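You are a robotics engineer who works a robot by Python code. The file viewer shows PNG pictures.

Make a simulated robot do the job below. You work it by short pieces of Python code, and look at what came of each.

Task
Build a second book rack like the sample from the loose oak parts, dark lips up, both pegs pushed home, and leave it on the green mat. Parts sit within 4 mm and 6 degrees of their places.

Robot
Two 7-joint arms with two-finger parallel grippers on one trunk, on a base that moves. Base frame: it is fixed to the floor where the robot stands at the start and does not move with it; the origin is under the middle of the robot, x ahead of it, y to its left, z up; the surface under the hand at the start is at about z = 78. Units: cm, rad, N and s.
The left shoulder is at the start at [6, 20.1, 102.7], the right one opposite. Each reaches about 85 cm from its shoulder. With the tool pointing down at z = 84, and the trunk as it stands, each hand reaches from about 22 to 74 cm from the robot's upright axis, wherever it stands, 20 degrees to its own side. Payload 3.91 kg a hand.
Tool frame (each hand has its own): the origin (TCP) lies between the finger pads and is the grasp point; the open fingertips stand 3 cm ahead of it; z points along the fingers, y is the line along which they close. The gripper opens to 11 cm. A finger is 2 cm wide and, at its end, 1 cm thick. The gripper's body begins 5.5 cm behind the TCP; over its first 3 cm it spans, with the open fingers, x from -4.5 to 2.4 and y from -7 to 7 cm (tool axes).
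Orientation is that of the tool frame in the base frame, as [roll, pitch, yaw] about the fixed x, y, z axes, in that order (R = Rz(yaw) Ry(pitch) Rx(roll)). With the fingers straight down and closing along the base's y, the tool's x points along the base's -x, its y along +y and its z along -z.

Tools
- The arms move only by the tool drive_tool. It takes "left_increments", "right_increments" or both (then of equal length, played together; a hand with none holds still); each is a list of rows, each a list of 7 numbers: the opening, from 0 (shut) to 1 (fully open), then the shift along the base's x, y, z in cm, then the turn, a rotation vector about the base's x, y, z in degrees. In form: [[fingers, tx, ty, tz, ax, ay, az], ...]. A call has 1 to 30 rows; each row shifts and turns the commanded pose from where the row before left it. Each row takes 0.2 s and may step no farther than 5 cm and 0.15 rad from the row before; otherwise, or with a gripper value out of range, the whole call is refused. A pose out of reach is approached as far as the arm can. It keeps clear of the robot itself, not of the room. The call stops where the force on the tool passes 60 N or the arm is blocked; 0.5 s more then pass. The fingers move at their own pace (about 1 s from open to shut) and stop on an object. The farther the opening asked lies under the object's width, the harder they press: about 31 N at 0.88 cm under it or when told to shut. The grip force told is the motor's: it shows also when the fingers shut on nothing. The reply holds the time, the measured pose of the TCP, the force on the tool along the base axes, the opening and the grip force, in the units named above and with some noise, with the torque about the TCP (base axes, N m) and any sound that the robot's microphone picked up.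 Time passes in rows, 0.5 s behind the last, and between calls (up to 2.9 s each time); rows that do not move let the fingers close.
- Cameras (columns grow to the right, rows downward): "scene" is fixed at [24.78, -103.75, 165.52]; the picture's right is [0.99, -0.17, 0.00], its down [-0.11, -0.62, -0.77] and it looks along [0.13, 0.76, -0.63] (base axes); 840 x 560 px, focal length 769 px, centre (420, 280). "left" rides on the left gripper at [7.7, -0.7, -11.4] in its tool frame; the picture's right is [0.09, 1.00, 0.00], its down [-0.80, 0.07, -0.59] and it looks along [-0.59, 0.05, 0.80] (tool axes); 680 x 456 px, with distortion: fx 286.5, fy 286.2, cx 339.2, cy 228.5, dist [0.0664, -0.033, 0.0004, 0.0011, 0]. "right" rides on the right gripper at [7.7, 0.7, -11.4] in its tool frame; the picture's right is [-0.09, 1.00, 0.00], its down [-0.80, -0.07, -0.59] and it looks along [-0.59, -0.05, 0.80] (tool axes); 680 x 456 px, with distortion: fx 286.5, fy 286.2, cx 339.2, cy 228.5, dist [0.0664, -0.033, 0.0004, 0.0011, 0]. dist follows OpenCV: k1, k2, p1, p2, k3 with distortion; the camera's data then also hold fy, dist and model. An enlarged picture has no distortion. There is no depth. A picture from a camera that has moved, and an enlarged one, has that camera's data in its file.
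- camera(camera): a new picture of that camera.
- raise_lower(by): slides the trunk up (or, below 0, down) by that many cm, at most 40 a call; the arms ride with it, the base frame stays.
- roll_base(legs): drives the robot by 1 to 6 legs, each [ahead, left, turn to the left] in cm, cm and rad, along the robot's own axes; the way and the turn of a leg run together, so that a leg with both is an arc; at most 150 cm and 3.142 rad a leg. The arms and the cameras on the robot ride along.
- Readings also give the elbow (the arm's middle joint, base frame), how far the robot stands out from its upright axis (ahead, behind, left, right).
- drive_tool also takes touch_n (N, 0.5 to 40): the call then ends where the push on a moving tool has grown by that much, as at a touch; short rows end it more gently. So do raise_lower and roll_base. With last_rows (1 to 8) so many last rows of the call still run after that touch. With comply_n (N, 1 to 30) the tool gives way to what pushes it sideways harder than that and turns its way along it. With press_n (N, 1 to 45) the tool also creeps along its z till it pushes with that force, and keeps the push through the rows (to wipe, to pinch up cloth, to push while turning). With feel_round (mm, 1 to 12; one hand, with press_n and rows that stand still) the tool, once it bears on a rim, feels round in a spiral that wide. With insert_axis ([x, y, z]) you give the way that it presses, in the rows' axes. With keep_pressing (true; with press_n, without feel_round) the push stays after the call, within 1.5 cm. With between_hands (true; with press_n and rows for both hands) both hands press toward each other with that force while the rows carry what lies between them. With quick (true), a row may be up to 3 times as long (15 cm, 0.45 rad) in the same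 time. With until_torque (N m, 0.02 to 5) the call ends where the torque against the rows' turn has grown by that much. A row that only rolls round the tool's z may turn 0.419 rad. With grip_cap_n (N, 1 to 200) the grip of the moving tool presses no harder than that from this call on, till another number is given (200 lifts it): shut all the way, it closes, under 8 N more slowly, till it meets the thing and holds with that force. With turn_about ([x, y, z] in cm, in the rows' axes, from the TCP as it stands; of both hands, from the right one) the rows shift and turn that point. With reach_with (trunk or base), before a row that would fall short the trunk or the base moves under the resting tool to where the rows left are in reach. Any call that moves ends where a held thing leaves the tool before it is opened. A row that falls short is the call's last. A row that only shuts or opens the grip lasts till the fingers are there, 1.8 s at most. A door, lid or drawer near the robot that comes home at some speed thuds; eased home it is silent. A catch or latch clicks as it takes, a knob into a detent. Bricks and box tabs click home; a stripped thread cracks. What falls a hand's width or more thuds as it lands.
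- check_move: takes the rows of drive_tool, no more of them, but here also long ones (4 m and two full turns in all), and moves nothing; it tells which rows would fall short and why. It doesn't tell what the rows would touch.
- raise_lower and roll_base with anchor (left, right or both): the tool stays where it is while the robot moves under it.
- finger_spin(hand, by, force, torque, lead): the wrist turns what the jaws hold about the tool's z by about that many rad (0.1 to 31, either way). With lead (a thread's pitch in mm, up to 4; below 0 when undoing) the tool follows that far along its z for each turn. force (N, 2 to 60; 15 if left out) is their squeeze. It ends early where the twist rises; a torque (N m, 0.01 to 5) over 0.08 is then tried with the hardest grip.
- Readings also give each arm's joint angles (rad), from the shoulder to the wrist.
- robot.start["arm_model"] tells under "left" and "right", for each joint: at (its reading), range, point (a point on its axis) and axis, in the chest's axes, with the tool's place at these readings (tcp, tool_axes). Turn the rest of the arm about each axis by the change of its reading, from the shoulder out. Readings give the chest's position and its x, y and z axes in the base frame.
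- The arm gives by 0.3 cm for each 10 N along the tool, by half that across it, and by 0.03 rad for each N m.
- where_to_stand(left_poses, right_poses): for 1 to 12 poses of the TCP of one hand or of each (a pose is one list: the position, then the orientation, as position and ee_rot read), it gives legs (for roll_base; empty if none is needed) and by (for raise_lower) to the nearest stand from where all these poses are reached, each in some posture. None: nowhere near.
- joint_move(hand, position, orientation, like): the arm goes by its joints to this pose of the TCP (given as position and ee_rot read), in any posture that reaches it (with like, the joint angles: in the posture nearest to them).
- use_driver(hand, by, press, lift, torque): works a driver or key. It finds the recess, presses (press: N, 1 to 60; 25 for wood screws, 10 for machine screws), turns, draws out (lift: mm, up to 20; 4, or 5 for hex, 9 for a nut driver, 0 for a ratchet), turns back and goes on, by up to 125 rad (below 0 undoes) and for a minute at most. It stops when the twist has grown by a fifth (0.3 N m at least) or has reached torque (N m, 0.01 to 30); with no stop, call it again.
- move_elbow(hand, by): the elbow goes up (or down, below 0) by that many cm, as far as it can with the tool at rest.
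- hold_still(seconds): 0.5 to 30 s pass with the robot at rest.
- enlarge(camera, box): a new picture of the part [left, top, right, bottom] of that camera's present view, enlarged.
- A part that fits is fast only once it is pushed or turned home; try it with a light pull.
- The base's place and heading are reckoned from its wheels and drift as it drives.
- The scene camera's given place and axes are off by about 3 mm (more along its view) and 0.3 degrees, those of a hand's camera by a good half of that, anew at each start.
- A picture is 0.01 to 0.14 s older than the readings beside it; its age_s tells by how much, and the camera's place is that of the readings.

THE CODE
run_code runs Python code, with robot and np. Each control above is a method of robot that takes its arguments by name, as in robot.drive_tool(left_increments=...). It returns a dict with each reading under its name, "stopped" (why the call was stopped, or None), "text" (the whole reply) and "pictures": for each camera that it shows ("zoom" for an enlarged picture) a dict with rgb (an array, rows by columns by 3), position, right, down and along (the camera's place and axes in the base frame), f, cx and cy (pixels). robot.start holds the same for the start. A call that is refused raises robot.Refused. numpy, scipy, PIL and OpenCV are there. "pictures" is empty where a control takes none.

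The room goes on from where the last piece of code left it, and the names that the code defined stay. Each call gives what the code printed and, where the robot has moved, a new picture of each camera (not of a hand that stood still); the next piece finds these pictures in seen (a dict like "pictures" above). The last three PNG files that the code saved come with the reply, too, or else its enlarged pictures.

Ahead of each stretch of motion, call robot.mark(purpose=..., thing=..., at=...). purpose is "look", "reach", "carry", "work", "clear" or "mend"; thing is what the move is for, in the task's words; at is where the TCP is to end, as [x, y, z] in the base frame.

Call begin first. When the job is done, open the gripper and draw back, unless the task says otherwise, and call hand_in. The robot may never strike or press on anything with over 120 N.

Request:
begin()

```text
The code runs in /workdir/runs/start0.
t: 0.0
left_position: [41.13, 28.01, 108.81]
left_ee_rot: [-3.14, -0.002, -3.141]
left_wrist_force: [0.4, -0.7, -0.7]
left_ft_torque: [0.0, 0.01, -0.01]
left_grip_width: 10.97
left_grasp_force: 0.0
left_joint angles: [-0.04, 0.126, 0.016, 1.628, -0.356, 1.419, 0.115]
left_elbow: [10.19, 31.47, 134.11]
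right_position: [50.57, -9.47, 104.74]
right_ee_rot: [3.14, 0.0, 3.141]
right_wrist_force: [-0.1, 0.4, -0.4]
right_ft_torque: [0.04, 0.0, -0.01]
right_grip_width: 11.01
right_grasp_force: 0.0
right_joint angles: [-0.38, 0.578, -0.002, 1.342, -0.332, 1.365, 0.471]
right_elbow: [23.02, -23.15, 131.7]
trunk travel left (down, up): [-47.1, 11.9]
robot x, y, heading: [-0.15, -0.16, -0.002]
stands out: [55.6, 28.7, 37.9, 30.4]
chest position: [0.11, 0.05, 102.65]
chest axes: [[1.0, 0.0, -0.0018], [0.0, 1.0, -0.0004], [0.0018, 0.0004, 1.0]]
at 0 s; pictures: scene, right, left
```

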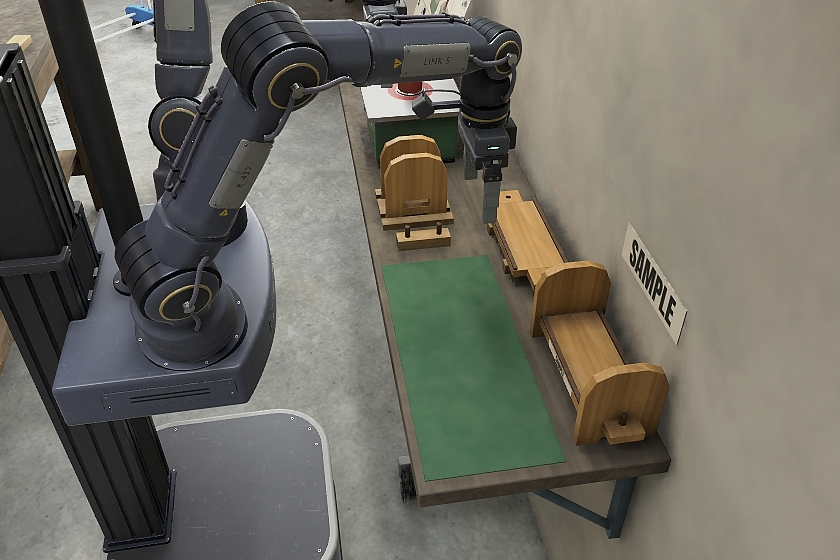

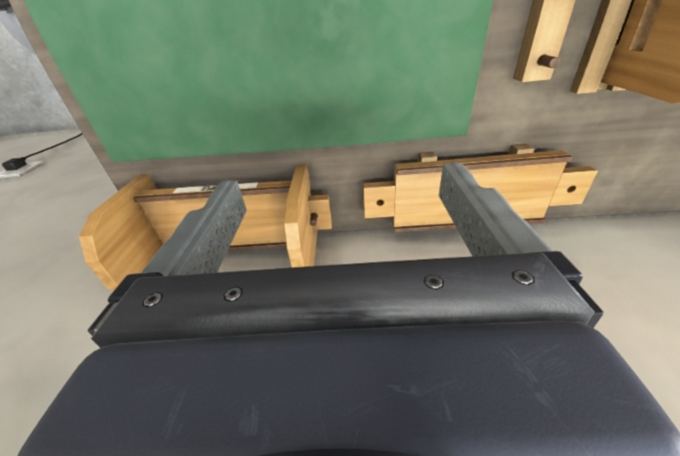

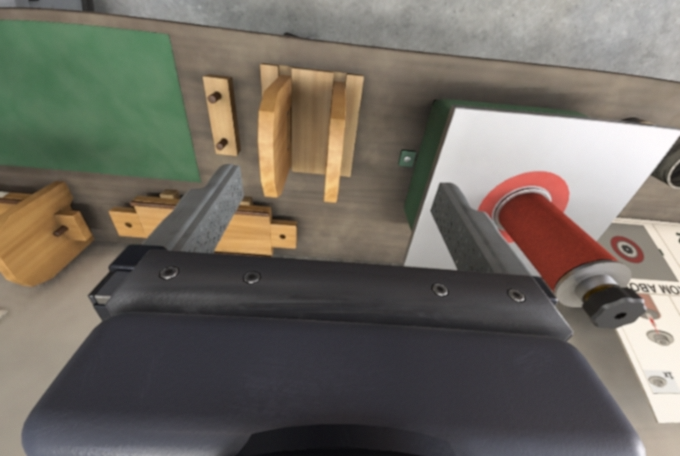

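```python
from PIL import Image
import os
print(robot.start.keys())
for k,v in robot.start['pictures'].items():
    print(k,{a:(b if a!='rgb' else b.shape) for a,b in v.items()})
print(robot.start['arm_model'])
def save(p,name):
    Image.fromarray(p['rgb']).save(name)
Z={}
for nm,box in dict(a=[360,120,480,260],b=[470,170,590,300],c=[510,240,690,460]).items():
    r=robot.enlarge(camera='scene',box=box); Z[nm]=r['pictures']['zoom']; save(Z[nm],nm+'.png')
    print({a:(b if a!='rgb' else b.shape) for a,b in Z[nm].items()})
```

```text
dict_keys(['stopped', 'text', 't', 'left_position', 'left_ee_rot', 'left_wrist_force', 'left_ft_torque', 'left_grip_width', 'left_grasp_force', 'left_joint angles', 'left_elbow', 'right_position', 'right_ee_rot', 'right_wrist_force', 'right_ft_torque', 'right_grip_width', 'right_grasp_force', 'right_joint angles', 'right_elbow', 'trunk travel left (down, up)', 'robot x, y, heading', 'stands out', 'chest position', 'chest axes', 'pictures', 'arm_model'])
scene {'position': array([  24.78, -103.75,  165.52]), 'right': array([ 0.9854, -0.17  ,  0.    ]), 'down': array([-0.1075, -0.623 , -0.7748]), 'along': array([ 0.1317,  0.7635, -0.6322]), 'f': 769.3, 'cx': 420.0, 'cy': 280.0, 'age_s': 0.097, 'rgb': (560, 840, 3)}
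right {'position': array([ 42.96,  -8.84, 116.16]), 'right': array([ 8.890e-02,  9.961e-01, -6.000e-04]), 'down': array([ 0.8015, -0.0712,  0.5938]), 'along': array([ 0.5913, -0.0534, -0.8046]), 'f': 286.5, 'cx': 339.2, 'cy': 228.5, 'fy': 286.2, 'dist': array([ 0.0664, -0.033 ,  0.0004,  0.0011,  0.    ]), 'model': 'radial', 'age_s': 0.103, 'rgb': (456, 680, 3)}
left {'position': array([ 33.44,  27.32, 120.4 ]), 'right': array([-0.087 ,  0.9962, -0.    ]), 'down': array([0.8015, 0.07  , 0.5938]), 'along': array([ 0.5917,  0.0517, -0.8045]), 'f': 286.5, 'cx': 339.2, 'cy': 228.5, 'fy': 286.2, 'dist': array([ 0.0664, -0.033 ,  0.0004,  0.0011,  0.    ]), 'model': 'radial', 'age_s': 0.1, 'rgb': (456, 680, 3)}
{'left': {'at': [-0.03979, 0.12531, 0.01588, 1.62769, -0.3557, 1.41808, 0.11519], 'range': [[-2.25147, 2.25147], [-1.46608, 2.05949], [-2.56563, 2.56563], [0.03491, 2.6529], [-2.86234, 2.86234], [-2.00713, 2.00713], [-3.00197, 3.00197]], 'point': [[5.84, 14.58, -15.08], [5.82, 20.1, 0.04], [7.07, 23.49, 9.51], [9.98, 31.42, 31.61], [19.79, 30.29, 30.12], [40.63, 27.87, 26.94], [40.64, 27.88, 19.94]], 'axis': [[-0.0017, 0.3425, 0.9395], [0.0403, 0.9388, -0.3421], [-0.1232, -0.3351, -0.9341], [0.0561, 0.9374, -0.3437], [-0.9822, 0.1137, 0.1497], [0.1151, 0.9934, 0.0007], [-0.0025, -0.0004, 1.0]], 'slides': [False, False, False, False, False, False, False], 'tcp': [40.68, 27.88, 6.44], 'tool_axes': [[-1.0, 0.0001, -0.0025], [0.0001, 1.0, 0.0004], [0.0025, 0.0004, -1.0]]}, 'right': {'at': [-0.38048, 0.5777, -0.00105, 1.34303, -0.33161, 1.3652, 0.47194], 'range': [[-2.25147, 2.25147], [-1.46608, 2.05949], [-2.56563, 2.56563], [0.03491, 2.6529], [-2.86234, 2.86234], [-2.00713, 2.00713], [-3.00197, 3.00197]], 'point': [[5.84, -14.66, -15.09], [5.82, -20.19, 0.02], [10.94, -21.17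, 8.72], [22.9, -23.47, 29.0], [31.62, -19.03, 27.0], [50.14, -9.6, 22.73], [50.17, -9.6, 15.73]], 'axis': [[0.0017, 0.3433, -0.9392], [-0.372, 0.872, 0.3181], [0.5055, -0.0971, 0.8574], [-0.3711, 0.8726, 0.3177], [0.873, 0.4445, -0.201], [-0.454, 0.891, -0.0013], [0.0034, 0.0003, -1.0]], 'slides': [False, False, False, False, False, False, False], 'tcp': [50.21, -9.59, 2.23], 'tool_axes': [[-1.0, 0.0006, -0.0034], [0.0006, 1.0, 0.0003], [0.0034, 0.0003, -1.0]]}}
{'position': array([  24.78, -103.75,  165.52]), 'right': array([ 0.9854, -0.17  ,  0.    ]), 'down': array([-0.1075, -0.623 , -0.7748]), 'along': array([ 0.1317,  0.7635, -0.6322]), 'f': 3077.2, 'cx': 420.0, 'cy': 640.0, 'age_s': 0.097, 'rgb': (560, 840, 3)}
{'position': array([  24.78, -103.75,  165.52]), 'right': array([ 0.9854, -0.17  ,  0.    ]), 'down': array([-0.1075, -0.623 , -0.7748]), 'along': array([ 0.1317,  0.7635, -0.6322]), 'f': 3313.9, 'cx': -53.8, 'cy': 473.8, 'age_s': 0.097, 'rgb': (560, 840, 3)}
{'position': array([  24.78, -103.75,  165.52]), 'right': array([ 0.9854, -0.17  ,  0.    ]), 'down': array([-0.1075, -0.623 , -0.7748]), 'along': array([ 0.1317,  0.7635, -0.6322]), 'f': 1958.2, 'cx': -38.2, 'cy': 101.8, 'age_s': 0.097, 'rgb': (560, 840, 3)}
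at 0 s; pictures: a.png, b.png, c.png
```

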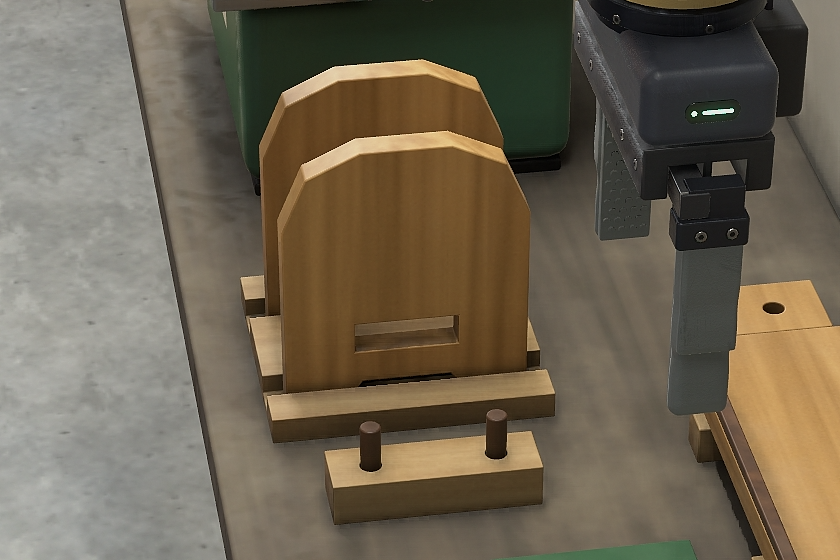

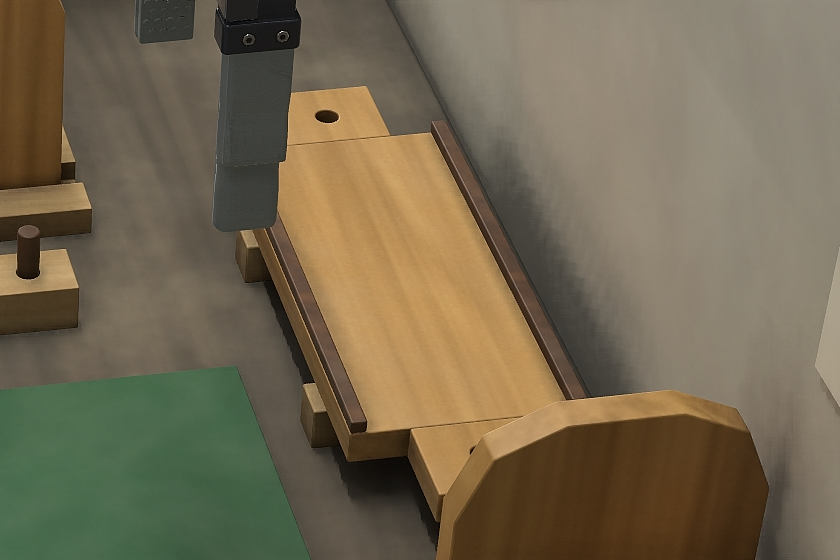

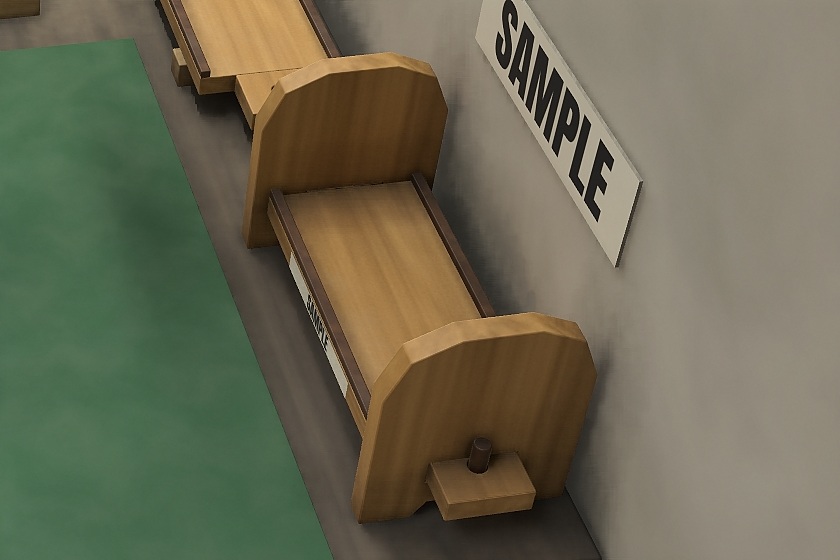

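```python
for nm,(cam,box) in dict(d=('left',[180,40,380,220]),e=('right',[345,110,615,270]),f=('right',[60,130,350,310])).items():
    r=robot.enlarge(camera=cam,box=box); Z[nm]=r['pictures']['zoom']; save(Z[nm],nm+'.png')
    print({a:(b if a!='rgb' else b.shape) for a,b in Z[nm].items()})
```

```text
{'position': array([ 33.44,  27.32, 120.4 ]), 'right': array([-0.087 ,  0.9962, -0.    ]), 'down': array([0.8015, 0.07  , 0.5938]), 'along': array([ 0.5917,  0.0517, -0.8045]), 'f': 740.8, 'cx': 490.0, 'cy': 477.2, 'age_s': 0.1, 'rgb': (455, 680, 3)}
{'position': array([ 42.96,  -8.84, 116.16]), 'right': array([ 8.890e-02,  9.961e-01, -6.000e-04]), 'down': array([ 0.8015, -0.0712,  0.5938]), 'along': array([ 0.5913, -0.0534, -0.8046]), 'f': 747.5, 'cx': -14.9, 'cy': 326.8, 'age_s': 0.103, 'rgb': (455, 680, 3)}
{'position': array([ 42.96,  -8.84, 116.16]), 'right': array([ 8.890e-02,  9.961e-01, -6.000e-04]), 'down': array([ 0.8015, -0.0712,  0.5938]), 'along': array([ 0.5913, -0.0534, -0.8046]), 'f': 691.0, 'cx': 653.8, 'cy': 247.9, 'age_s': 0.103, 'rgb': (455, 680, 3)}
at 0 s; pictures: d.png, e.png, f.png
```

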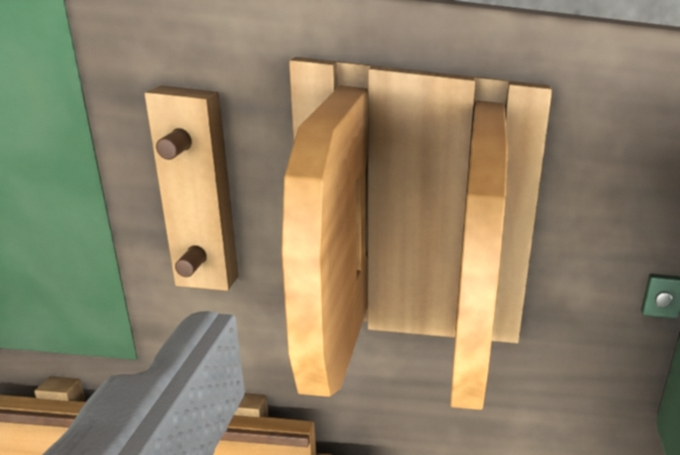

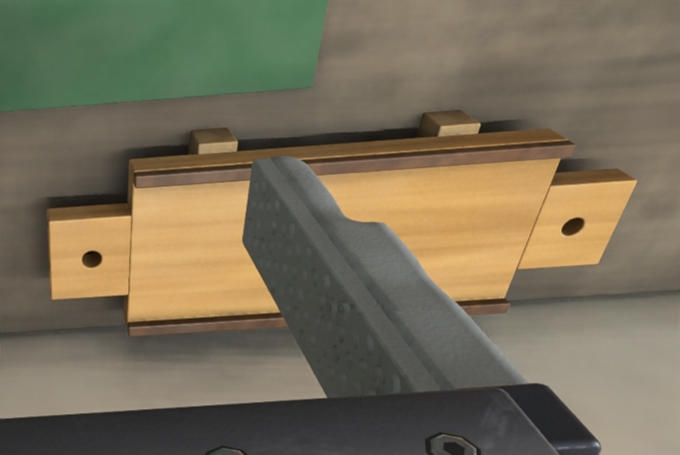

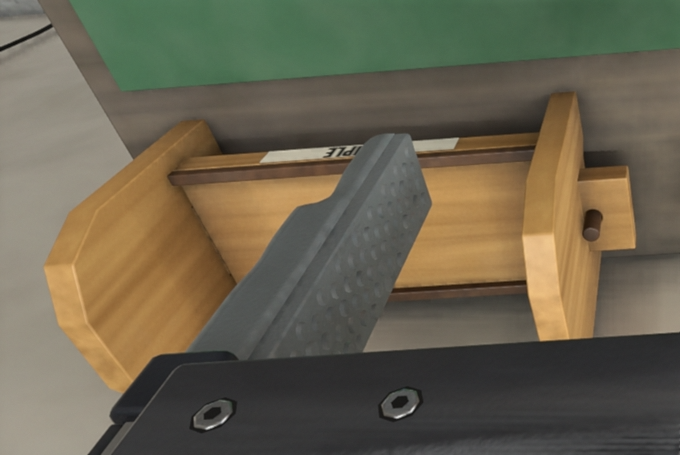

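```python
import cv2
np.set_printoptions(precision=2,suppress=True)
def ray(p,u,v):
    if 'dist' in p:
        K=np.array([[p['f'],0,p['cx']],[0,p['fy'],p['cy']],[0,0,1]])
        x,y=cv2.undistortPoints(np.array([[[u,v]]],float),K,np.array(p['dist']))[0,0]
    else:
        x,y=(u-p['cx'])/p['f'],(v-p['cy'])/p['f']
    d=p['along']+x*p['right']+y*p['down']
    return np.array(p['position'],float),d/np.linalg.norm(d)
def onz(p,u,v,z):
    o,d=ray(p,u,v); return o+d*(z-o[2])/d[2]
def onplane(p,u,v,pt,n):
    o,d=ray(p,u,v); n=np.array(n,float); return o+d*((np.array(pt)-o)@n)/(d@n)
def tri(*obs):
    A=np.zeros((3,3));b=np.zeros(3);R=[]
    for p,u,v in obs:
        o,d=ray(p,u,v);M=np.eye(3)-np.outer(d,d);A+=M;b+=M@o;R.append((o,M))
    X=np.linalg.solve(A,b)
    return X,max(np.linalg.norm(M@(X-o)) for o,M in R)
def proj(p,X):
    X=np.array(X,float)-p['position'];x,y,z=X@p['right'],X@p['down'],X@p['along']
    x/=z;y/=z
    if 'dist' in p:
        k1,k2,p1,p2,k3=p['dist'];r2=x*x+y*y;s=1+k1*r2+k2*r2*r2
        x,y=x*s+2*p1*x*y+p2*(r2+2*x*x),y*s+p1*(r2+2*y*y)+2*p2*x*y
        return np.array([p['cx']+p['f']*x,p['cy']+p['fy']*y])
    return np.array([p['cx']+p['f']*x,p['cy']+p['f']*y])
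S0=robot.start['pictures']
a,b,c,d,e,f=[Z[k] for k in 'abcdef']
print('mat far corner',tri((b,237,367),(e,313,87),(d,136,358)))
print('mat near corner',tri((S0['scene'],565,461),(f,121,91)))
print('mat corners',onz(S0['scene'],383,265,78),onz(S0['scene'],425,480,78))
print('peg1 top',tri((a,370,426),(d,167,147)))
print('peg2 top',tri((a,496,414),(d,185,267)))
print('shelf hole L',tri((b,326,116),(e,573,227)))
print('shelf lip front R top',tri((b,351,421),(e,135,175)))
print('shelf lip back L top',tri((b,444,121),(e,507,312)))
print('tenon L far corner',tri((b,366,86),(e,598,264)))
print('tenon R root front',tri((b,411,429),(e,131,215)))
print('sample peg2 top',onz(f,591,233,86))
for nm,box in dict(g=[375,125,460,185],h=[375,185,460,255],i=[565,385,675,460]).items():
    r=robot.enlarge(camera='scene',box=box); Z[nm]=r['pictures']['zoom']; save(Z[nm],nm+'.png')
```

```text
mat far corner (array([56.99,  6.81, 78.17]), np.float64(0.32007772661407996))
mat near corner (array([ 56.34, -41.13,  78.41]), np.float64(0.29900566601503126))
mat corners [37.03  7.42 78.  ] [ 36.35 -40.71  78.  ]
peg1 top (array([42.79, 12.65, 82.45]), np.float64(0.30997834000981217))
peg2 top (array([48.73, 12.6 , 82.49]), np.float64(0.27896871956657493))
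shelf hole L (array([63.7 , 19.01, 82.68]), np.float64(0.21160154329758576))
shelf lip front R top (array([58.9 , -3.05, 82.68]), np.float64(0.1896159971264746))
shelf lip back L top (array([68.63, 17.14, 83.03]), np.float64(0.15346971808854468))
tenon L far corner (array([66.14, 21.15, 82.67]), np.float64(0.17665388301033663))
tenon R root front (array([61.46, -3.07, 81.95]), np.float64(0.18865538479107466))
sample peg2 top [ 63.84 -14.09  86.  ]
at 0 s; pictures: g.png, h.png, i.png
```

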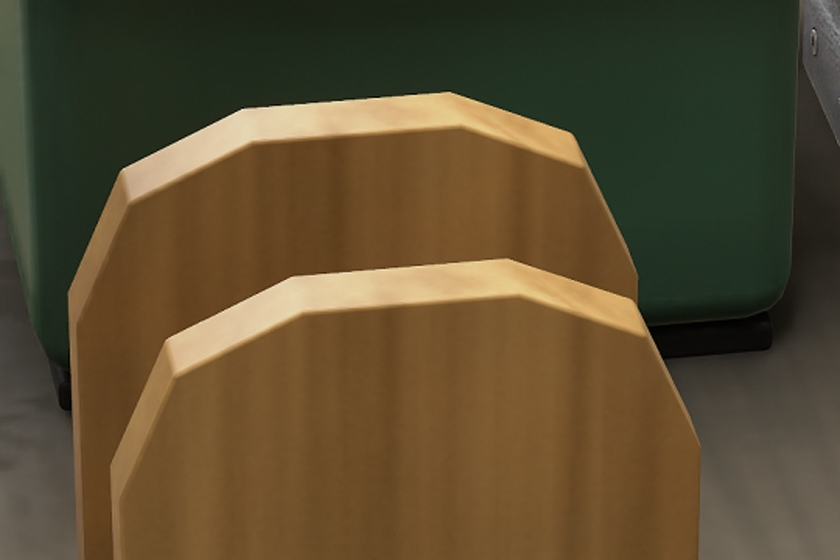

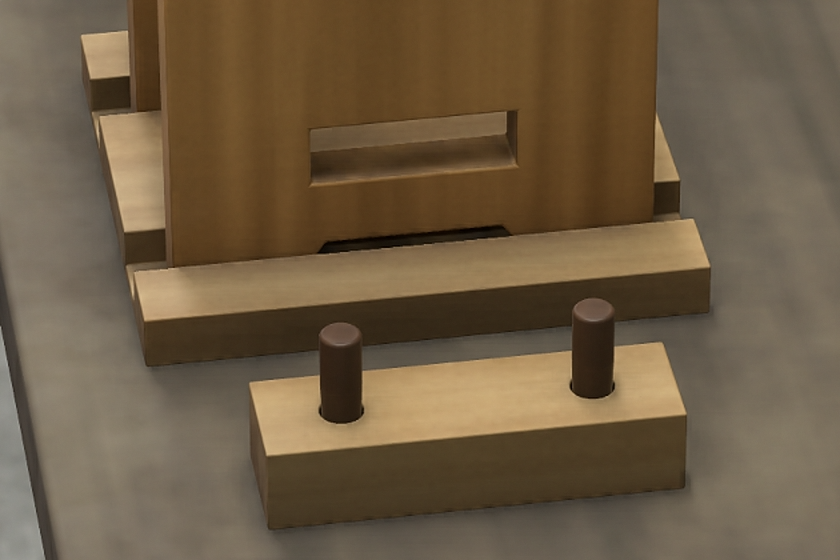

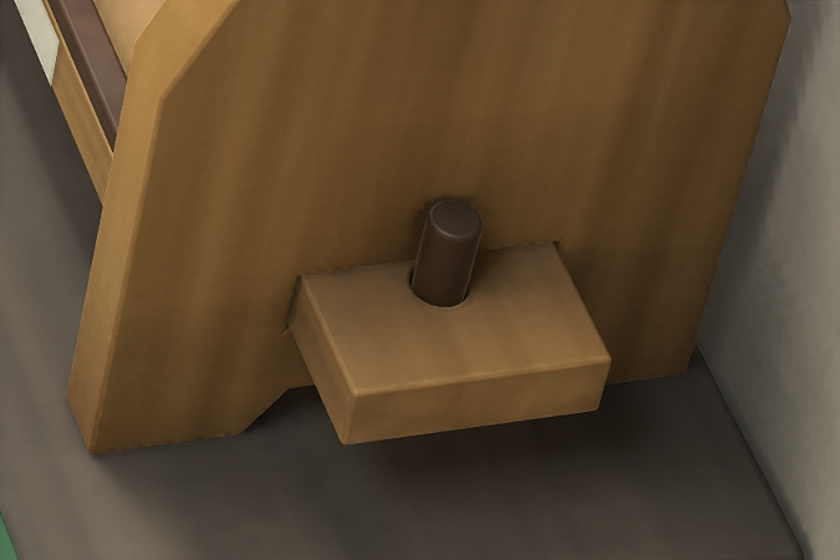

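```python
def zoom(nm,cam,box):
    r=robot.enlarge(camera=cam,box=[int(x) for x in box]); Z[nm]=r['pictures']['zoom']; save(Z[nm],nm+'.png'); return Z[nm]
zoom('l1','left',[245,55,375,140]);zoom('l2','left',[245,125,375,210]);zoom('r1','right',[505,0,680,115])
```

```text
at 0 s; pictures: l1.png, l2.png, r1.png
```

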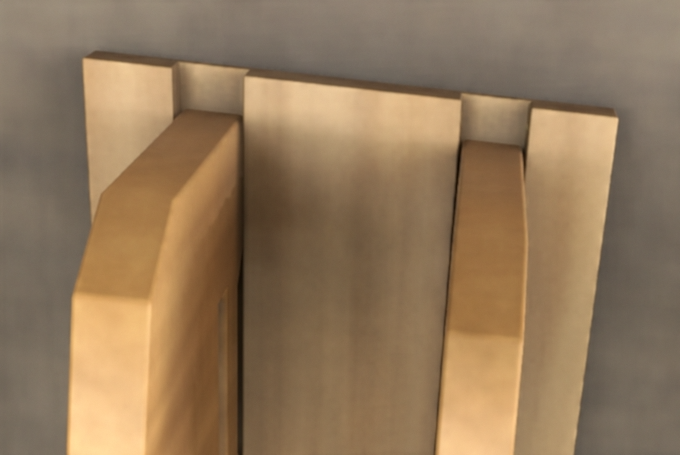

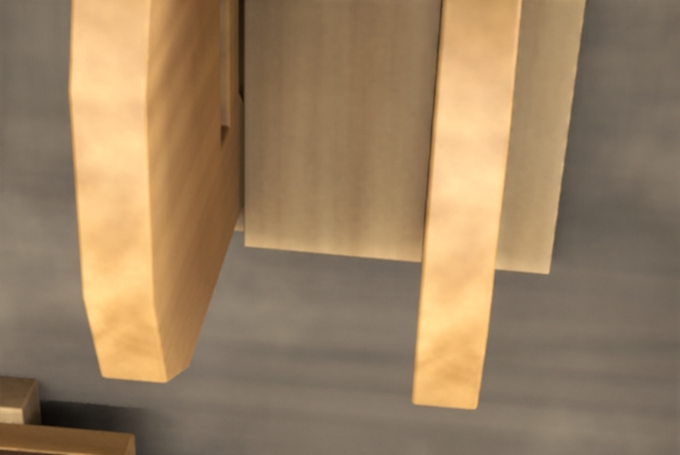

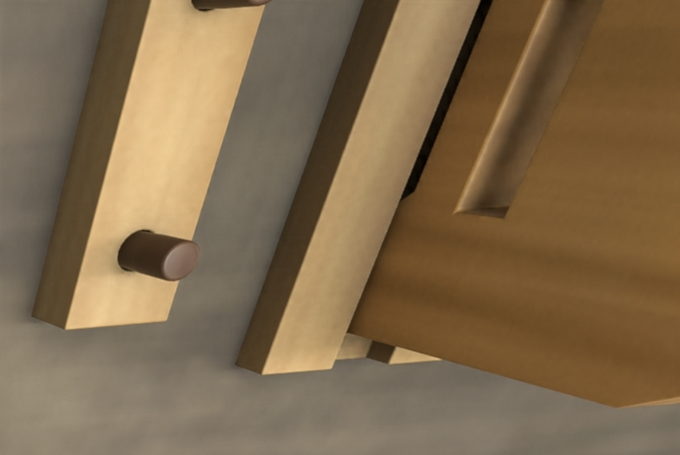

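```python
zoom('r2','right',[350,145,470,240]);zoom('r3','right',[495,135,615,230]);zoom('l3','left',[0,165,310,295])
```

```text
at 0 s; pictures: r2.png, r3.png, l3.png
```

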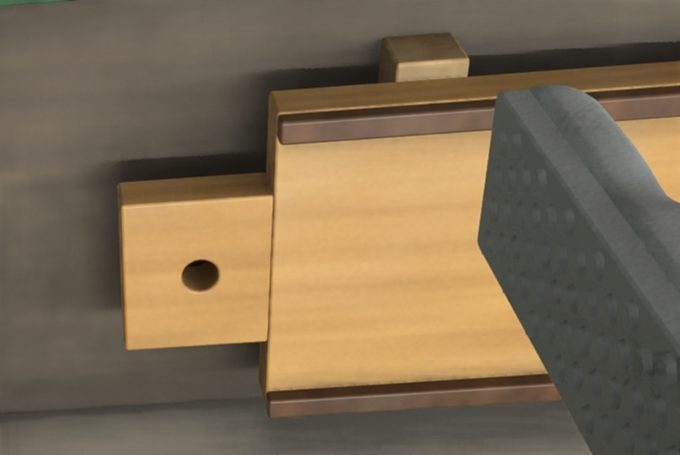

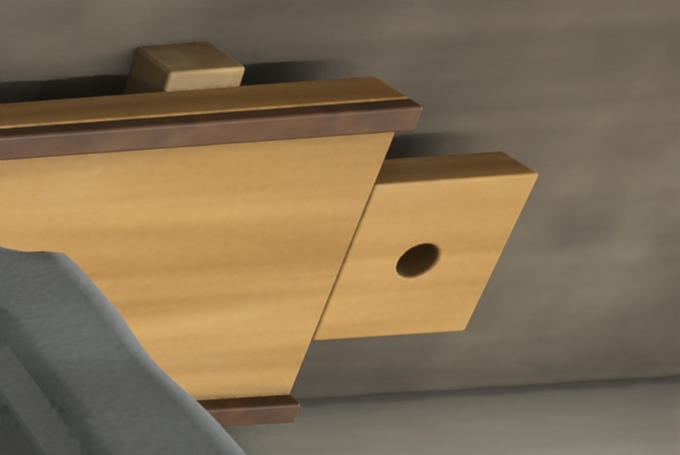

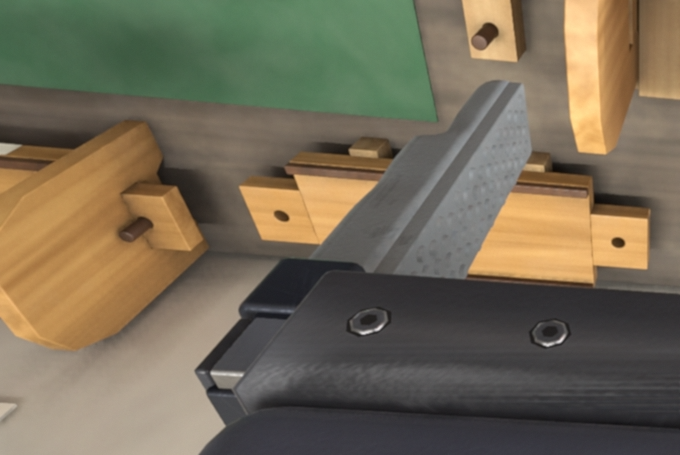

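```python
zoom('s1','scene',[480,180,570,240]);zoom('s2','scene',[480,235,600,315]);zoom('s3','scene',[520,250,640,345])
```

```text
at 0 s; pictures: s1.png, s2.png, s3.png
```

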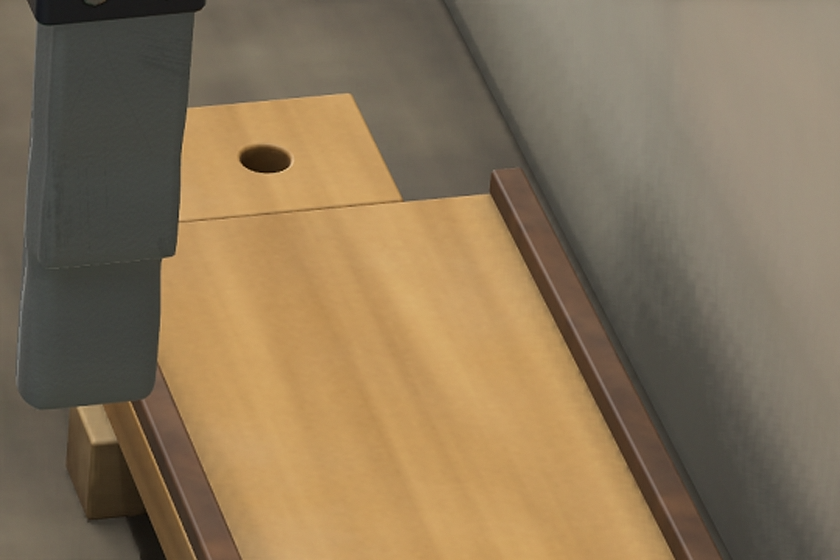

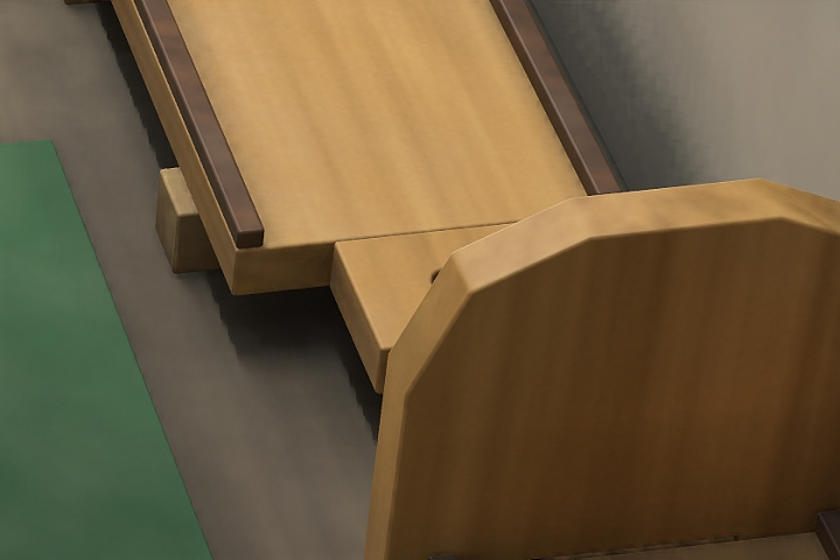

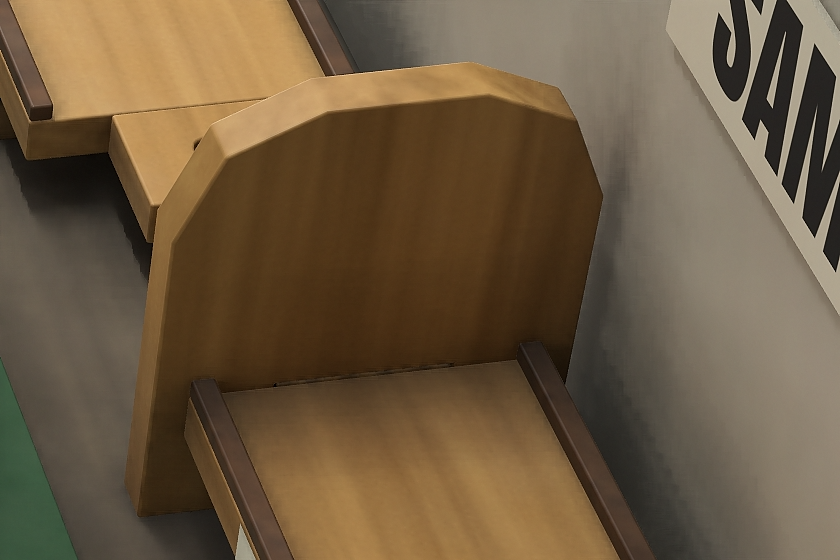

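```python
from scipy.optimize import least_squares
from scipy.spatial.transform import Rotation as Rot
Z['S']=S0['scene']
camof=lambda n:'scene' if n in('a','b','c','g','h','i','s1','s2','s3','S') else ('left' if n in('d','l1','l2','l3') else 'right')
P={
'matFL':[('s2',52,141),('e',313,87),('d',136,358),('l3',437,121)],
'peg1':[('h',340,333),('d',167,147)],
'peg2':[('h',594,308),('d',185,267),('r1',181,261)],
'pb--':[('h',267,456),('d',145,93)],'pb+-':[('h',686,414),('d',176,285),('r1',66,329)],'pb++':[('h',662,342),('d',228,290),('r1',167,321)],'pb-+':[('h',249,383),('d',207,98)],
'pb+-b':[('h',685,487),('r1',32,317)],
'st--':[('h',146,322),('l1',83,58)],'st-+':[('h',134,271),('l1',173,67)],'st+-':[('h',710,267),('r1',262,374)],'st++':[('h',694,219),('r1',332,368)],'st+-b':[('h',710,311),('r1',236,364)],
'mAb+':[('h',518,165),('r1',454,212)],'mAt+':[('h',518,110),('r1',505,218)],
'A--':[('g',175,376),('l1',73,293)],'A-+':[('g',165,341),('l1',150,298)],'A+-':[('g',646,336),('l2',102,377)],'A++':[('g',634,299),('l2',167,382)],'Ash':[('g',700,447),('r1',616,407)],
'B--':[('g',130,204),('l1',447,333)],'B-+':[('g',121,171),('l1',523,339)],'B+-':[('g',585,167),('l2',413,404)],'B++':[('g',573,133),('l2',477,409)],
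'holeL':[('s1',265,158),('r3',418,260),('l3',618,242)],'tLfar':[('s1',350,93),('r3',465,330),('l3',647,269)],'tLroot':[('s1',402,200),('r3',314,340)],
'tLnear':[('r3',538,174),('l3',650,217)],
'tRroot':[('s2',336,242),('r2',272,195)],'tRnear':[('s2',381,350),('r2',121,206),('l3',239,185)],'tRnearb':[('s2',376,392),('r2',118,183)],'shRb':[('s2',233,294),('r2',271,92)],
'tRfar':[('r2',126,349),('l3',262,239)],
'holeR':[('r2',200,275),('l3',281,216)],'lipRn':[('s2',237,233),('r2',280,123)],'lipLf':[('s1',520,167),('r3',295,421)],
'smpFoot':[('s3',124,484),('l3',147,122),('f',575,93)],
}
def adj(p,q):
    R=Rot.from_rotvec(q[3:]).as_matrix();p=dict(p)
    p['position']=p['position']+q[:3]
    for k in('right','down','along'):p[k]=R@p[k]
    return p
names=list(P);X0=np.array([tri(*[(Z[n],u,v) for n,u,v in P[k]])[0] for k in names])
ci={'scene':0,'left':1,'right':2}
def res(x):
    q=x[:18].reshape(3,6);X=x[18:].reshape(-1,3);r=[]
    cams={n:adj(Z[n],q[ci[camof(n)]]) for n in Z}
    for k,Xk in zip(names,X):
        for n,u,v in P[k]: r+=list((proj(cams[n],Xk)-[u+.5,v+.5])/1.5)
    r+=list(q[0,:3]/.3)+list(q[0,3:]/np.radians(.25))
    for j in(1,2): r+=list(q[j,:3]/.15)+list(q[j,3:]/np.radians(.17))
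    D=dict(zip(names,X))
    r+=[(D['holeL'][2]-D['holeR'][2])/.03,(D['tLfar'][2]-D['tRnear'][2])/.03,(D['st+-b'][2]-D['smpFoot'][2])/.05,(D['st--'][2]-D['st+-'][2])/.03]
    return np.array(r)
s=least_squares(res,np.r_[np.zeros(18),X0.ravel()])
q0=s.x[:18].reshape(3,6);print(q0[:,:3],np.degrees(q0[:,3:]),np.sqrt(np.mean(s.fun**2)),np.abs(s.fun).max())
D=dict(zip(names,s.x[18:].reshape(-1,3)))
for k in D:print(k,D[k])
```

```text
[[ 0.26 -0.02 -0.03]
 [-0.13 -0.02  0.15]
 [ 0.06  0.03 -0.15]] [[-0.06  0.03 -0.25]
 [-0.15 -0.07 -0.  ]
 [-0.03 -0.04 -0.13]] 0.34308522633018596 1.2174282311063205
matFL [57.35  6.6  77.99]
peg1 [43.2  12.35 82.23]
peg2 [49.23 12.26 82.25]
pb-- [41.23 10.86 80.02]
pb+- [51.19 10.77 80.03]
pb++ [51.22 13.71 80.04]
pb-+ [41.25 13.85 79.98]
pb+-b [51.22 10.77 77.87]
st-- [39.33 17.86 79.21]
st-+ [39.33 20.01 79.24]
st+- [53.27 17.75 79.21]
st++ [53.32 19.93 79.16]
st+-b [53.3  17.79 77.85]
mAb+ [48.87 19.94 81.28]
mAt+ [48.88 20.12 82.76]
A-- [41.51 20.1  91.06]
A-+ [41.49 21.52 91.04]
A+- [51.1  19.97 91.07]
A++ [51.12 21.42 91.08]
Ash [52.27 19.94 88.36]
B-- [41.61 27.09 91.06]
B-+ [41.61 28.54 91.04]
B+- [51.2  26.98 91.05]
B++ [51.21 28.44 91.05]
holeL [64.81 20.1  81.37]
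tLfar [67.32 22.34 81.33]
tLroot [67.26 18.08 81.35]
tLnear [62.51 22.55 81.11]
tRroot [62.11 -2.98 81.35]
tRnear [62.04 -7.22 81.32]
tRnearb [62.04 -7.23 79.98]
shRb [59.61 -2.85 79.94]
tRfar [66.99 -7.28 81.3 ]
holeR [64.52 -5.02 81.37]
lipRn [59.55 -2.94 81.99]
lipLf [69.77 18.02 81.92]
smpFoot [ 59.32 -14.93  77.85]
at 0 s; pictures: none, as the robot has not moved
```

```python
C={n:adj(Z[n],q0[ci[camof(n)]]) for n in Z}
ony=lambda p,u,v,y:onplane(p,u+.5,v+.5,[0,y,0],[0,1,0])
oz=lambda p,u,v,z:onz(p,u+.5,v+.5,z)
print('back edge',oz(C['s1'],441,0,77.87),oz(C['s1'],525,150,77.87),oz(C['r3'],679,376,77.87),oz(C['r2'],0,412,77.87),oz(C['i'],700,355,77.87))
print('mat',[oz(C['S'],u,v,78) for u,v in[(383,265),(425,480),(565,461),(487,255)]])
print('table front',oz(C['S'],419,495,77.87),oz(C['a'],232,559,77.87))
F=oz(C['i'],93,454,77.87);print('sample foot',F,oz(C['i'],688,373,77.87),oz(C['i'],68,399,77.87),oz(C['i'],243,433,77.87))
F2=oz(C['i'],688,373,77.87);t=(F2-F)/np.linalg.norm(F2-F);n=np.array([-t[1],t[0],0])
op=lambda u,v,off=0:onplane(C['i'],u+.5,v+.5,F-off*n,n)
print('tenon root',op(302,277),op(554,243),'mortise',op(298,275),op(560,241),op(287,331),'notch',op(288,390))
for off in(2.7,2.8):print('tenon end',op(353,394,off),op(611,359,off),op(343,444,off),op(598,409,off))
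for off in(.5,.6):print('peg top',op(455,218,off),'hole',op(440,286,off),'w',op(422,245,off),op(477,245,off))
print('A top',ony(C['g'],302,313,20.05),ony(C['g'],521,295,20.0),'sh',ony(C['g'],120,498,20.1),ony(C['g'],700,447,19.95))
print('A mort',[ony(C['h'],u,v,20.0) for u,v in[(309,128),(518,110),(518,165),(310,186)]])
print('peg w',ony(C['h'],320,370,12.35),ony(C['h'],362,370,12.35))
print('hole w',oz(C['r2'],181,275,81.35),oz(C['r2'],219,275,81.35),oz(C['s1'],239,158,81.35),oz(C['s1'],292,158,81.35))
print('shelf',oz(C['r2'],277,115,81.35),oz(C['r2'],266,391,81.35),oz(C['r2'],268,417,81.95),oz(C['r2'],280,123,81.95),oz(C['r2'],280,144,81.95),oz(C['r3'],423,106,81.95),oz(C['r3'],295,421,81.95),oz(C['r3'],375,77,79.95),oz(C['r2'],271,92,79.95),oz(C['r2'],260,370,79.95))
print('batten',oz(C['r2'],383,38,77.87),oz(C['r2'],451,33,77.87),oz(C['r3'],137,47,77.87),oz(C['r3'],208,41,77.87),oz(C['r2'],398,64,79.95),oz(C['r3'],169,71,79.95))
print('sign',tri((C['S'],629,223),(C['l3'],17,403)))
zoom('s4','scene',[430,70,550,230]);zoom('s5','scene',[590,400,710,550])
```

```text
back edge [72.17 30.95 77.87] [72.25 24.57 77.87] [72.2  33.08 77.87] [ 71.6  -11.58  77.87] [ 71.46 -38.65  77.87]
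mat [array([37.79,  6.88, 78.  ]), array([ 36.88, -41.05,  78.  ]), array([ 56.66, -41.34,  78.  ]), array([57.34,  6.48, 78.  ])]
table front [ 35.67 -43.18  77.87] [36.14  9.05 77.87]
sample foot [ 59.09 -38.89  77.87] [ 71.05 -39.03  77.87] [ 59.05 -37.54  77.87] [ 62.08 -38.91  77.87]
tenon root [ 62.55 -38.93  82.34] [ 67.49 -38.99  82.35] mortise [ 62.46 -38.93  82.41] [ 67.6  -38.99  82.39] [ 62.49 -38.93  80.8 ] notch [ 62.79 -38.94  79.02]
tenon end [ 62.53 -41.63  82.22] [ 67.51 -41.69  82.22] [ 62.58 -41.63  80.78] [ 67.53 -41.69  80.78]
tenon end [ 62.47 -41.73  82.36] [ 67.44 -41.79  82.36] [ 62.52 -41.73  80.92] [ 67.46 -41.79  80.92]
peg top [ 65.03 -39.46  84.1 ] hole [ 65.08 -39.46  82.17] w [ 64.51 -39.46  83.44] [ 65.61 -39.47  83.23]
peg top [ 64.97 -39.56  84.22] hole [ 65.02 -39.56  82.3 ] w [ 64.45 -39.55  83.57] [ 65.55 -39.57  83.36]
A top [44.08 20.05 92.27] [48.52 20.   92.26] sh [40.31 20.1  88.34] [52.26 19.95 88.35]
A mort [array([43.71, 20.  , 82.91]), array([48.87, 20.  , 82.84]), array([48.88, 20.  , 81.23]), array([43.72, 20.  , 81.22])]
peg w [42.73 12.35 81.24] [43.72 12.35 81.11]
hole w [64.47 -5.58 81.35] [64.57 -4.47 81.35] [64.28 20.24 81.35] [65.39 20.04 81.35]
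shelf [59.64 -2.91 81.35] [68.93 -3.01 81.35] [69.49 -3.03 81.95] [59.59 -2.93 81.95] [60.21 -2.91 81.95] [59.81 18.07 81.95] [69.73 18.   81.95] [59.83 18.06 79.95] [59.6  -2.86 79.95] [69.12 -2.98 79.95]
batten [59.17  0.66 77.87] [59.2   2.59 77.87] [59.3  12.69 77.87] [59.3  14.61 77.87] [59.08  0.6  79.95] [59.16 12.53 79.95]
sign (array([ 71.65, -14.92,  96.43]), np.float64(2.196287563418894))
at 0 s; pictures: s4.png, s5.png
```

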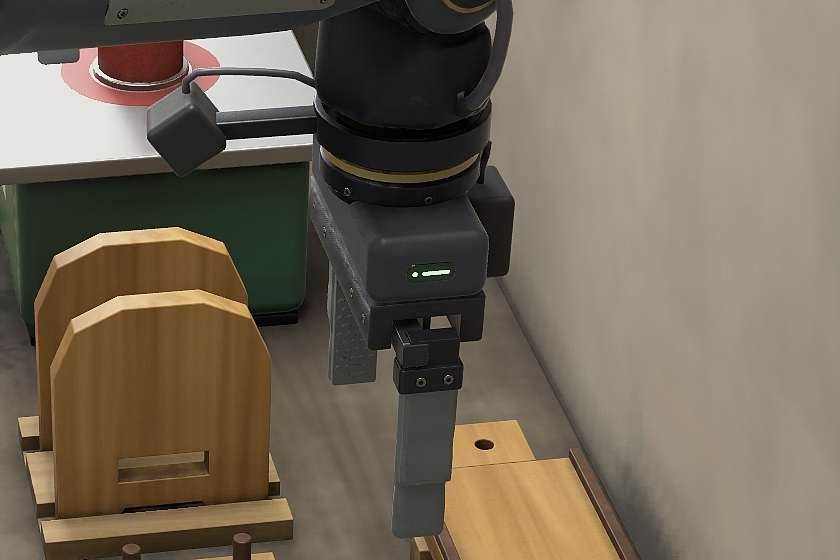

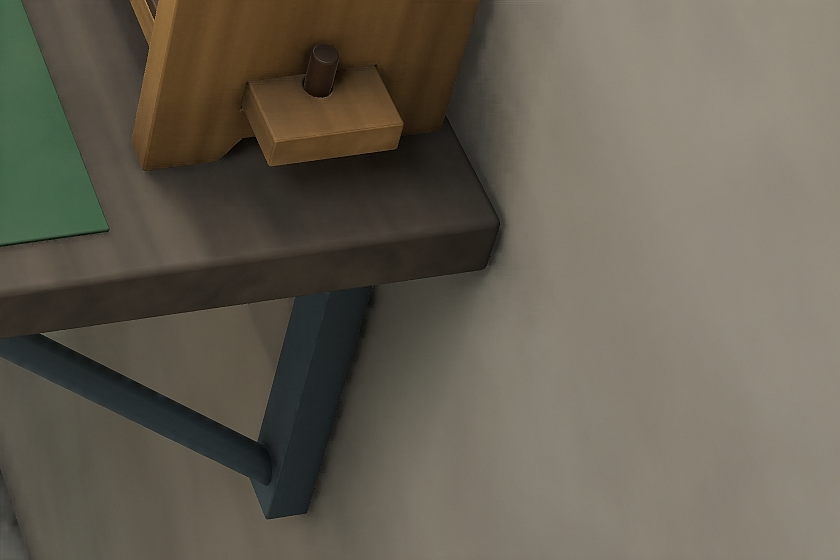

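```python
zoom('s6','scene',[605,210,705,355]);zoom('l4','left',[0,280,75,330]);zoom('s7','scene',[445,115,535,230])
def Rm(e): return Rot.from_euler('xyz',e).as_matrix()
def pose(r,h): return np.array(r[h+'_position'],float),Rm(r[h+'_ee_rot'])
pR,RR=pose(robot.start,'right');pL,RL=pose(robot.start,'left')
for uv in[(135,278),(547,253),(108,298),(581,276),(90,335),(602,313),(100,350),(590,325)]:
    X=onplane(S0['right'],*uv,pR+RR[:,0]*2.4,RR[:,0]);print(uv,RR.T@(X-pR))
def rows_to(p0,R0,p1,R1,g,n):
    rv=np.degrees(Rot.from_matrix(R1@R0.T).as_rotvec())
    return [[g,*((np.array(p1)-p0)/n),*(rv/n)] for _ in range(n)]
Rdown=np.diag([-1.,1,-1])
rx=lambda a:Rot.from_euler('x',a,degrees=True).as_matrix()
ry=lambda a:Rot.from_euler('y',a,degrees=True).as_matrix()
rz=lambda a:Rot.from_euler('z',a,degrees=True).as_matrix()
fl=lambda rows:[[float(x) for x in r] for r in rows]
for tilt in(20,30,45):
  for yaw in(90,-90):
    Rl=ry(-tilt)@Rdown;Rr=rz(yaw)@Rdown
    L=rows_to(pL,RL,[42,20.75,87],Rl,.3,3)+rows_to(np.array([42,20.75,87]),Rl,[42.7,10,92],Rl,.14,2)+rows_to(np.array([42.7,10,92]),Rl,[42.7,-12+11.25,86.7],Rl,.14,10)
    R=rows_to(pR,RR,[47,-12,83.3],Rr,.9,3)+[[.9,0,0,0,0,0,0]]*12
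    print(tilt,yaw,robot.check_move(left_increments=fl(L),right_increments=fl(R))['text'])
```

```text
(135, 278) [ 2.4  -5.31 -5.91]
(547, 253) [ 2.4   5.29 -5.95]
(108, 298) [ 2.4  -5.61 -6.56]
(581, 276) [ 2.4   5.57 -6.74]
(90, 335) [ 2.4  -5.31 -7.61]
(602, 313) [ 2.4   5.33 -7.72]
(100, 350) [ 2.4  -4.82 -7.99]
(590, 325) [ 2.4   4.94 -7.97]
20 90 every row is in reach
20 -90 every row is in reach
30 90 every row is in reach
30 -90 every row is in reach
45 90 every row is in reach
45 -90 every row is in reach
at 0 s; pictures: scene, s6.png, l4.png, s7.png
```

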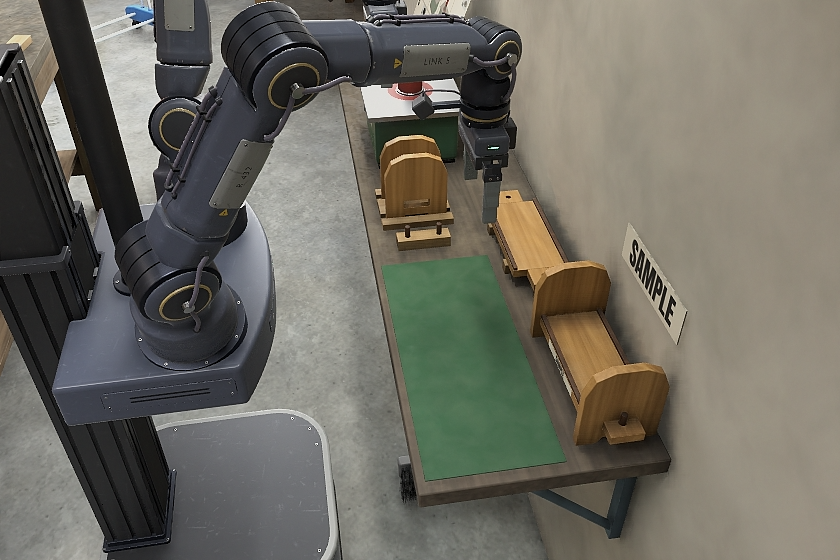

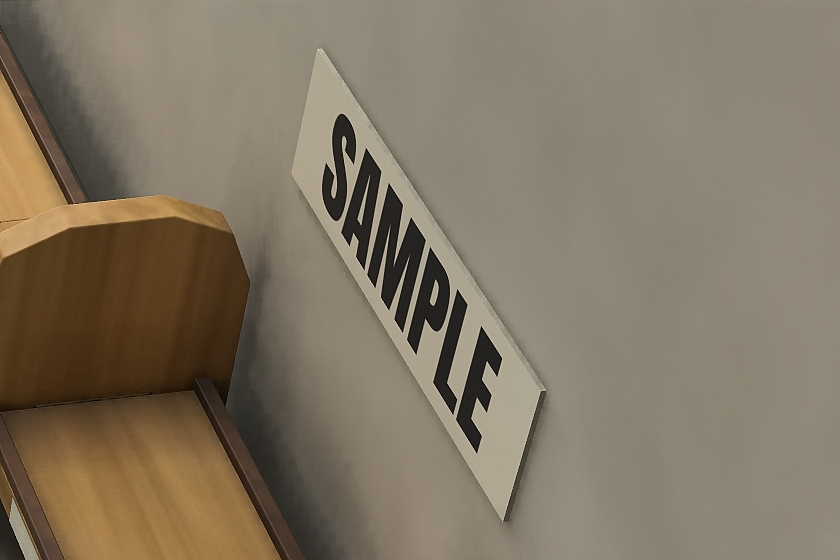

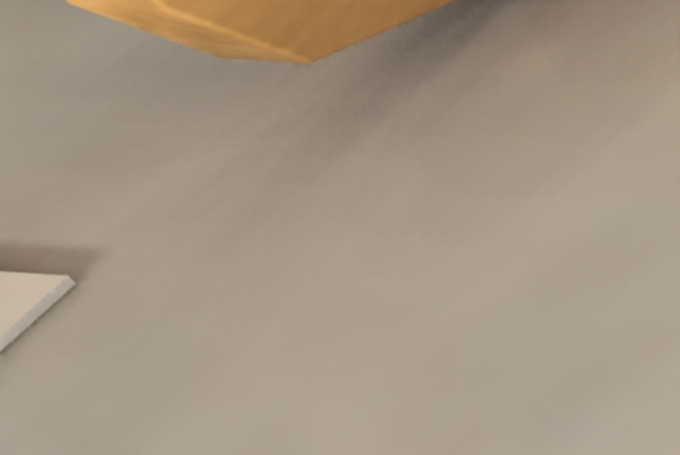

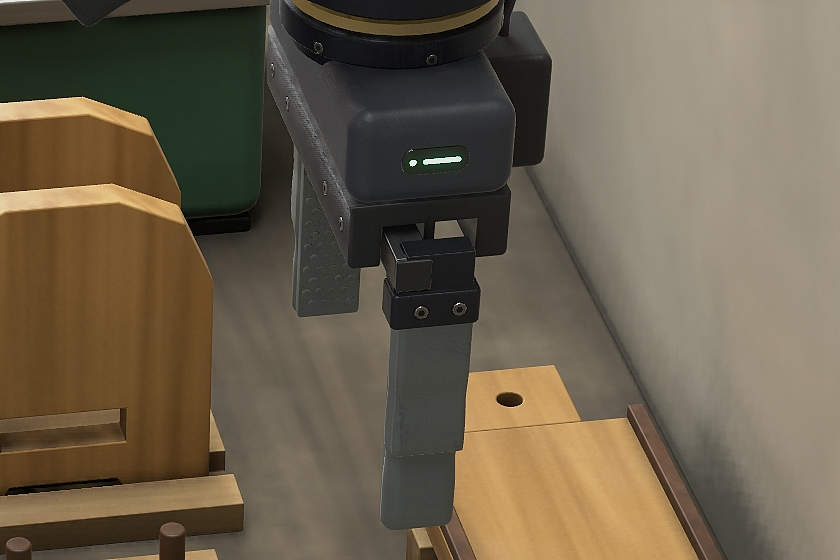

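```python
sc=lambda p:adj(p,q0[0])
print('sign',tri((sc(Z['s6']),291,172),(adj(Z['l4'],q0[1]),68,276)))
def overlay(p,segs,name,pts=()):
    im=p['rgb'].copy()
    for A,B in segs:
        a_,b_=proj(p,A)-.5,proj(p,B)-.5
        if np.abs(np.r_[a_,b_]).max()<1e4: cv2.line(im,tuple((a_*16).astype(int)),tuple((b_*16).astype(int)),(255,0,255),1,cv2.LINE_AA,4)
    for A in pts:
        a_=proj(p,A)-.5;cv2.circle(im,tuple((a_*16).astype(int)),40,(0,255,255),1,cv2.LINE_AA,4)
    Image.fromarray(im).save(name)
def loop(pts): return [(pts[i],pts[(i+1)%len(pts)]) for i in range(len(pts))]
def fingers(p,R,w):
    S=[]
    for s_ in(1,-1):
        S+=loop([p+R@np.array(v) for v in[(1,s_*w/2,3),(-1,s_*w/2,3),(-1,s_*w/2,-3),(1,s_*w/2,-3)]])
        S+=loop([p+R@np.array(v) for v in[(1,s_*w/2,3),(-1,s_*w/2,3),(-1,s_*(w/2+1),3),(1,s_*(w/2+1),3)]])
    return S
zoom('r4','right',[180,140,520,290]);zoom('l5','left',[170,140,510,290])
overlay(sc(Z['s7']),fingers(pR,RR,11),'o1.png')
overlay(Z['r4'],fingers(pR,RR,11),'o2.png')
overlay(Z['l5'],fingers(pL,RL,11),'o3.png')
for h,(p_,R_) in dict(right=(pR,RR),left=(pL,RL)).items():
    cam=S0[h];print(h,R_.T@(cam['position']-p_),[list(np.round(R_.T@cam[k],4)) for k in('right','down','along')])
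r=robot.camera(camera='right');print(r.keys(),r['pictures']['right']['position'])
```

```text
sign (array([ 71.67, -17.02,  93.95]), np.float64(0.044968730933865636))
right [  7.61   0.64 -11.42] [[np.float64(-0.0883), np.float64(0.9962), np.float64(0.0022)], [np.float64(-0.8015), np.float64(-0.0698), np.float64(-0.5939)], [np.float64(-0.5913), np.float64(-0.0543), np.float64(0.8045)]]
left [  7.71  -0.7  -11.57] [[np.float64(0.0864), np.float64(0.9963), np.float64(-0.0014)], [np.float64(-0.8004), np.float64(0.0686), np.float64(-0.5955)], [np.float64(-0.5933), np.float64(0.0526), np.float64(0.8032)]]
dict_keys(['stopped', 'text', 'taken', 'pictures']) [ 42.96  -8.84 116.16]
at 0 s; pictures: o1.png, o2.png, o3.png
```

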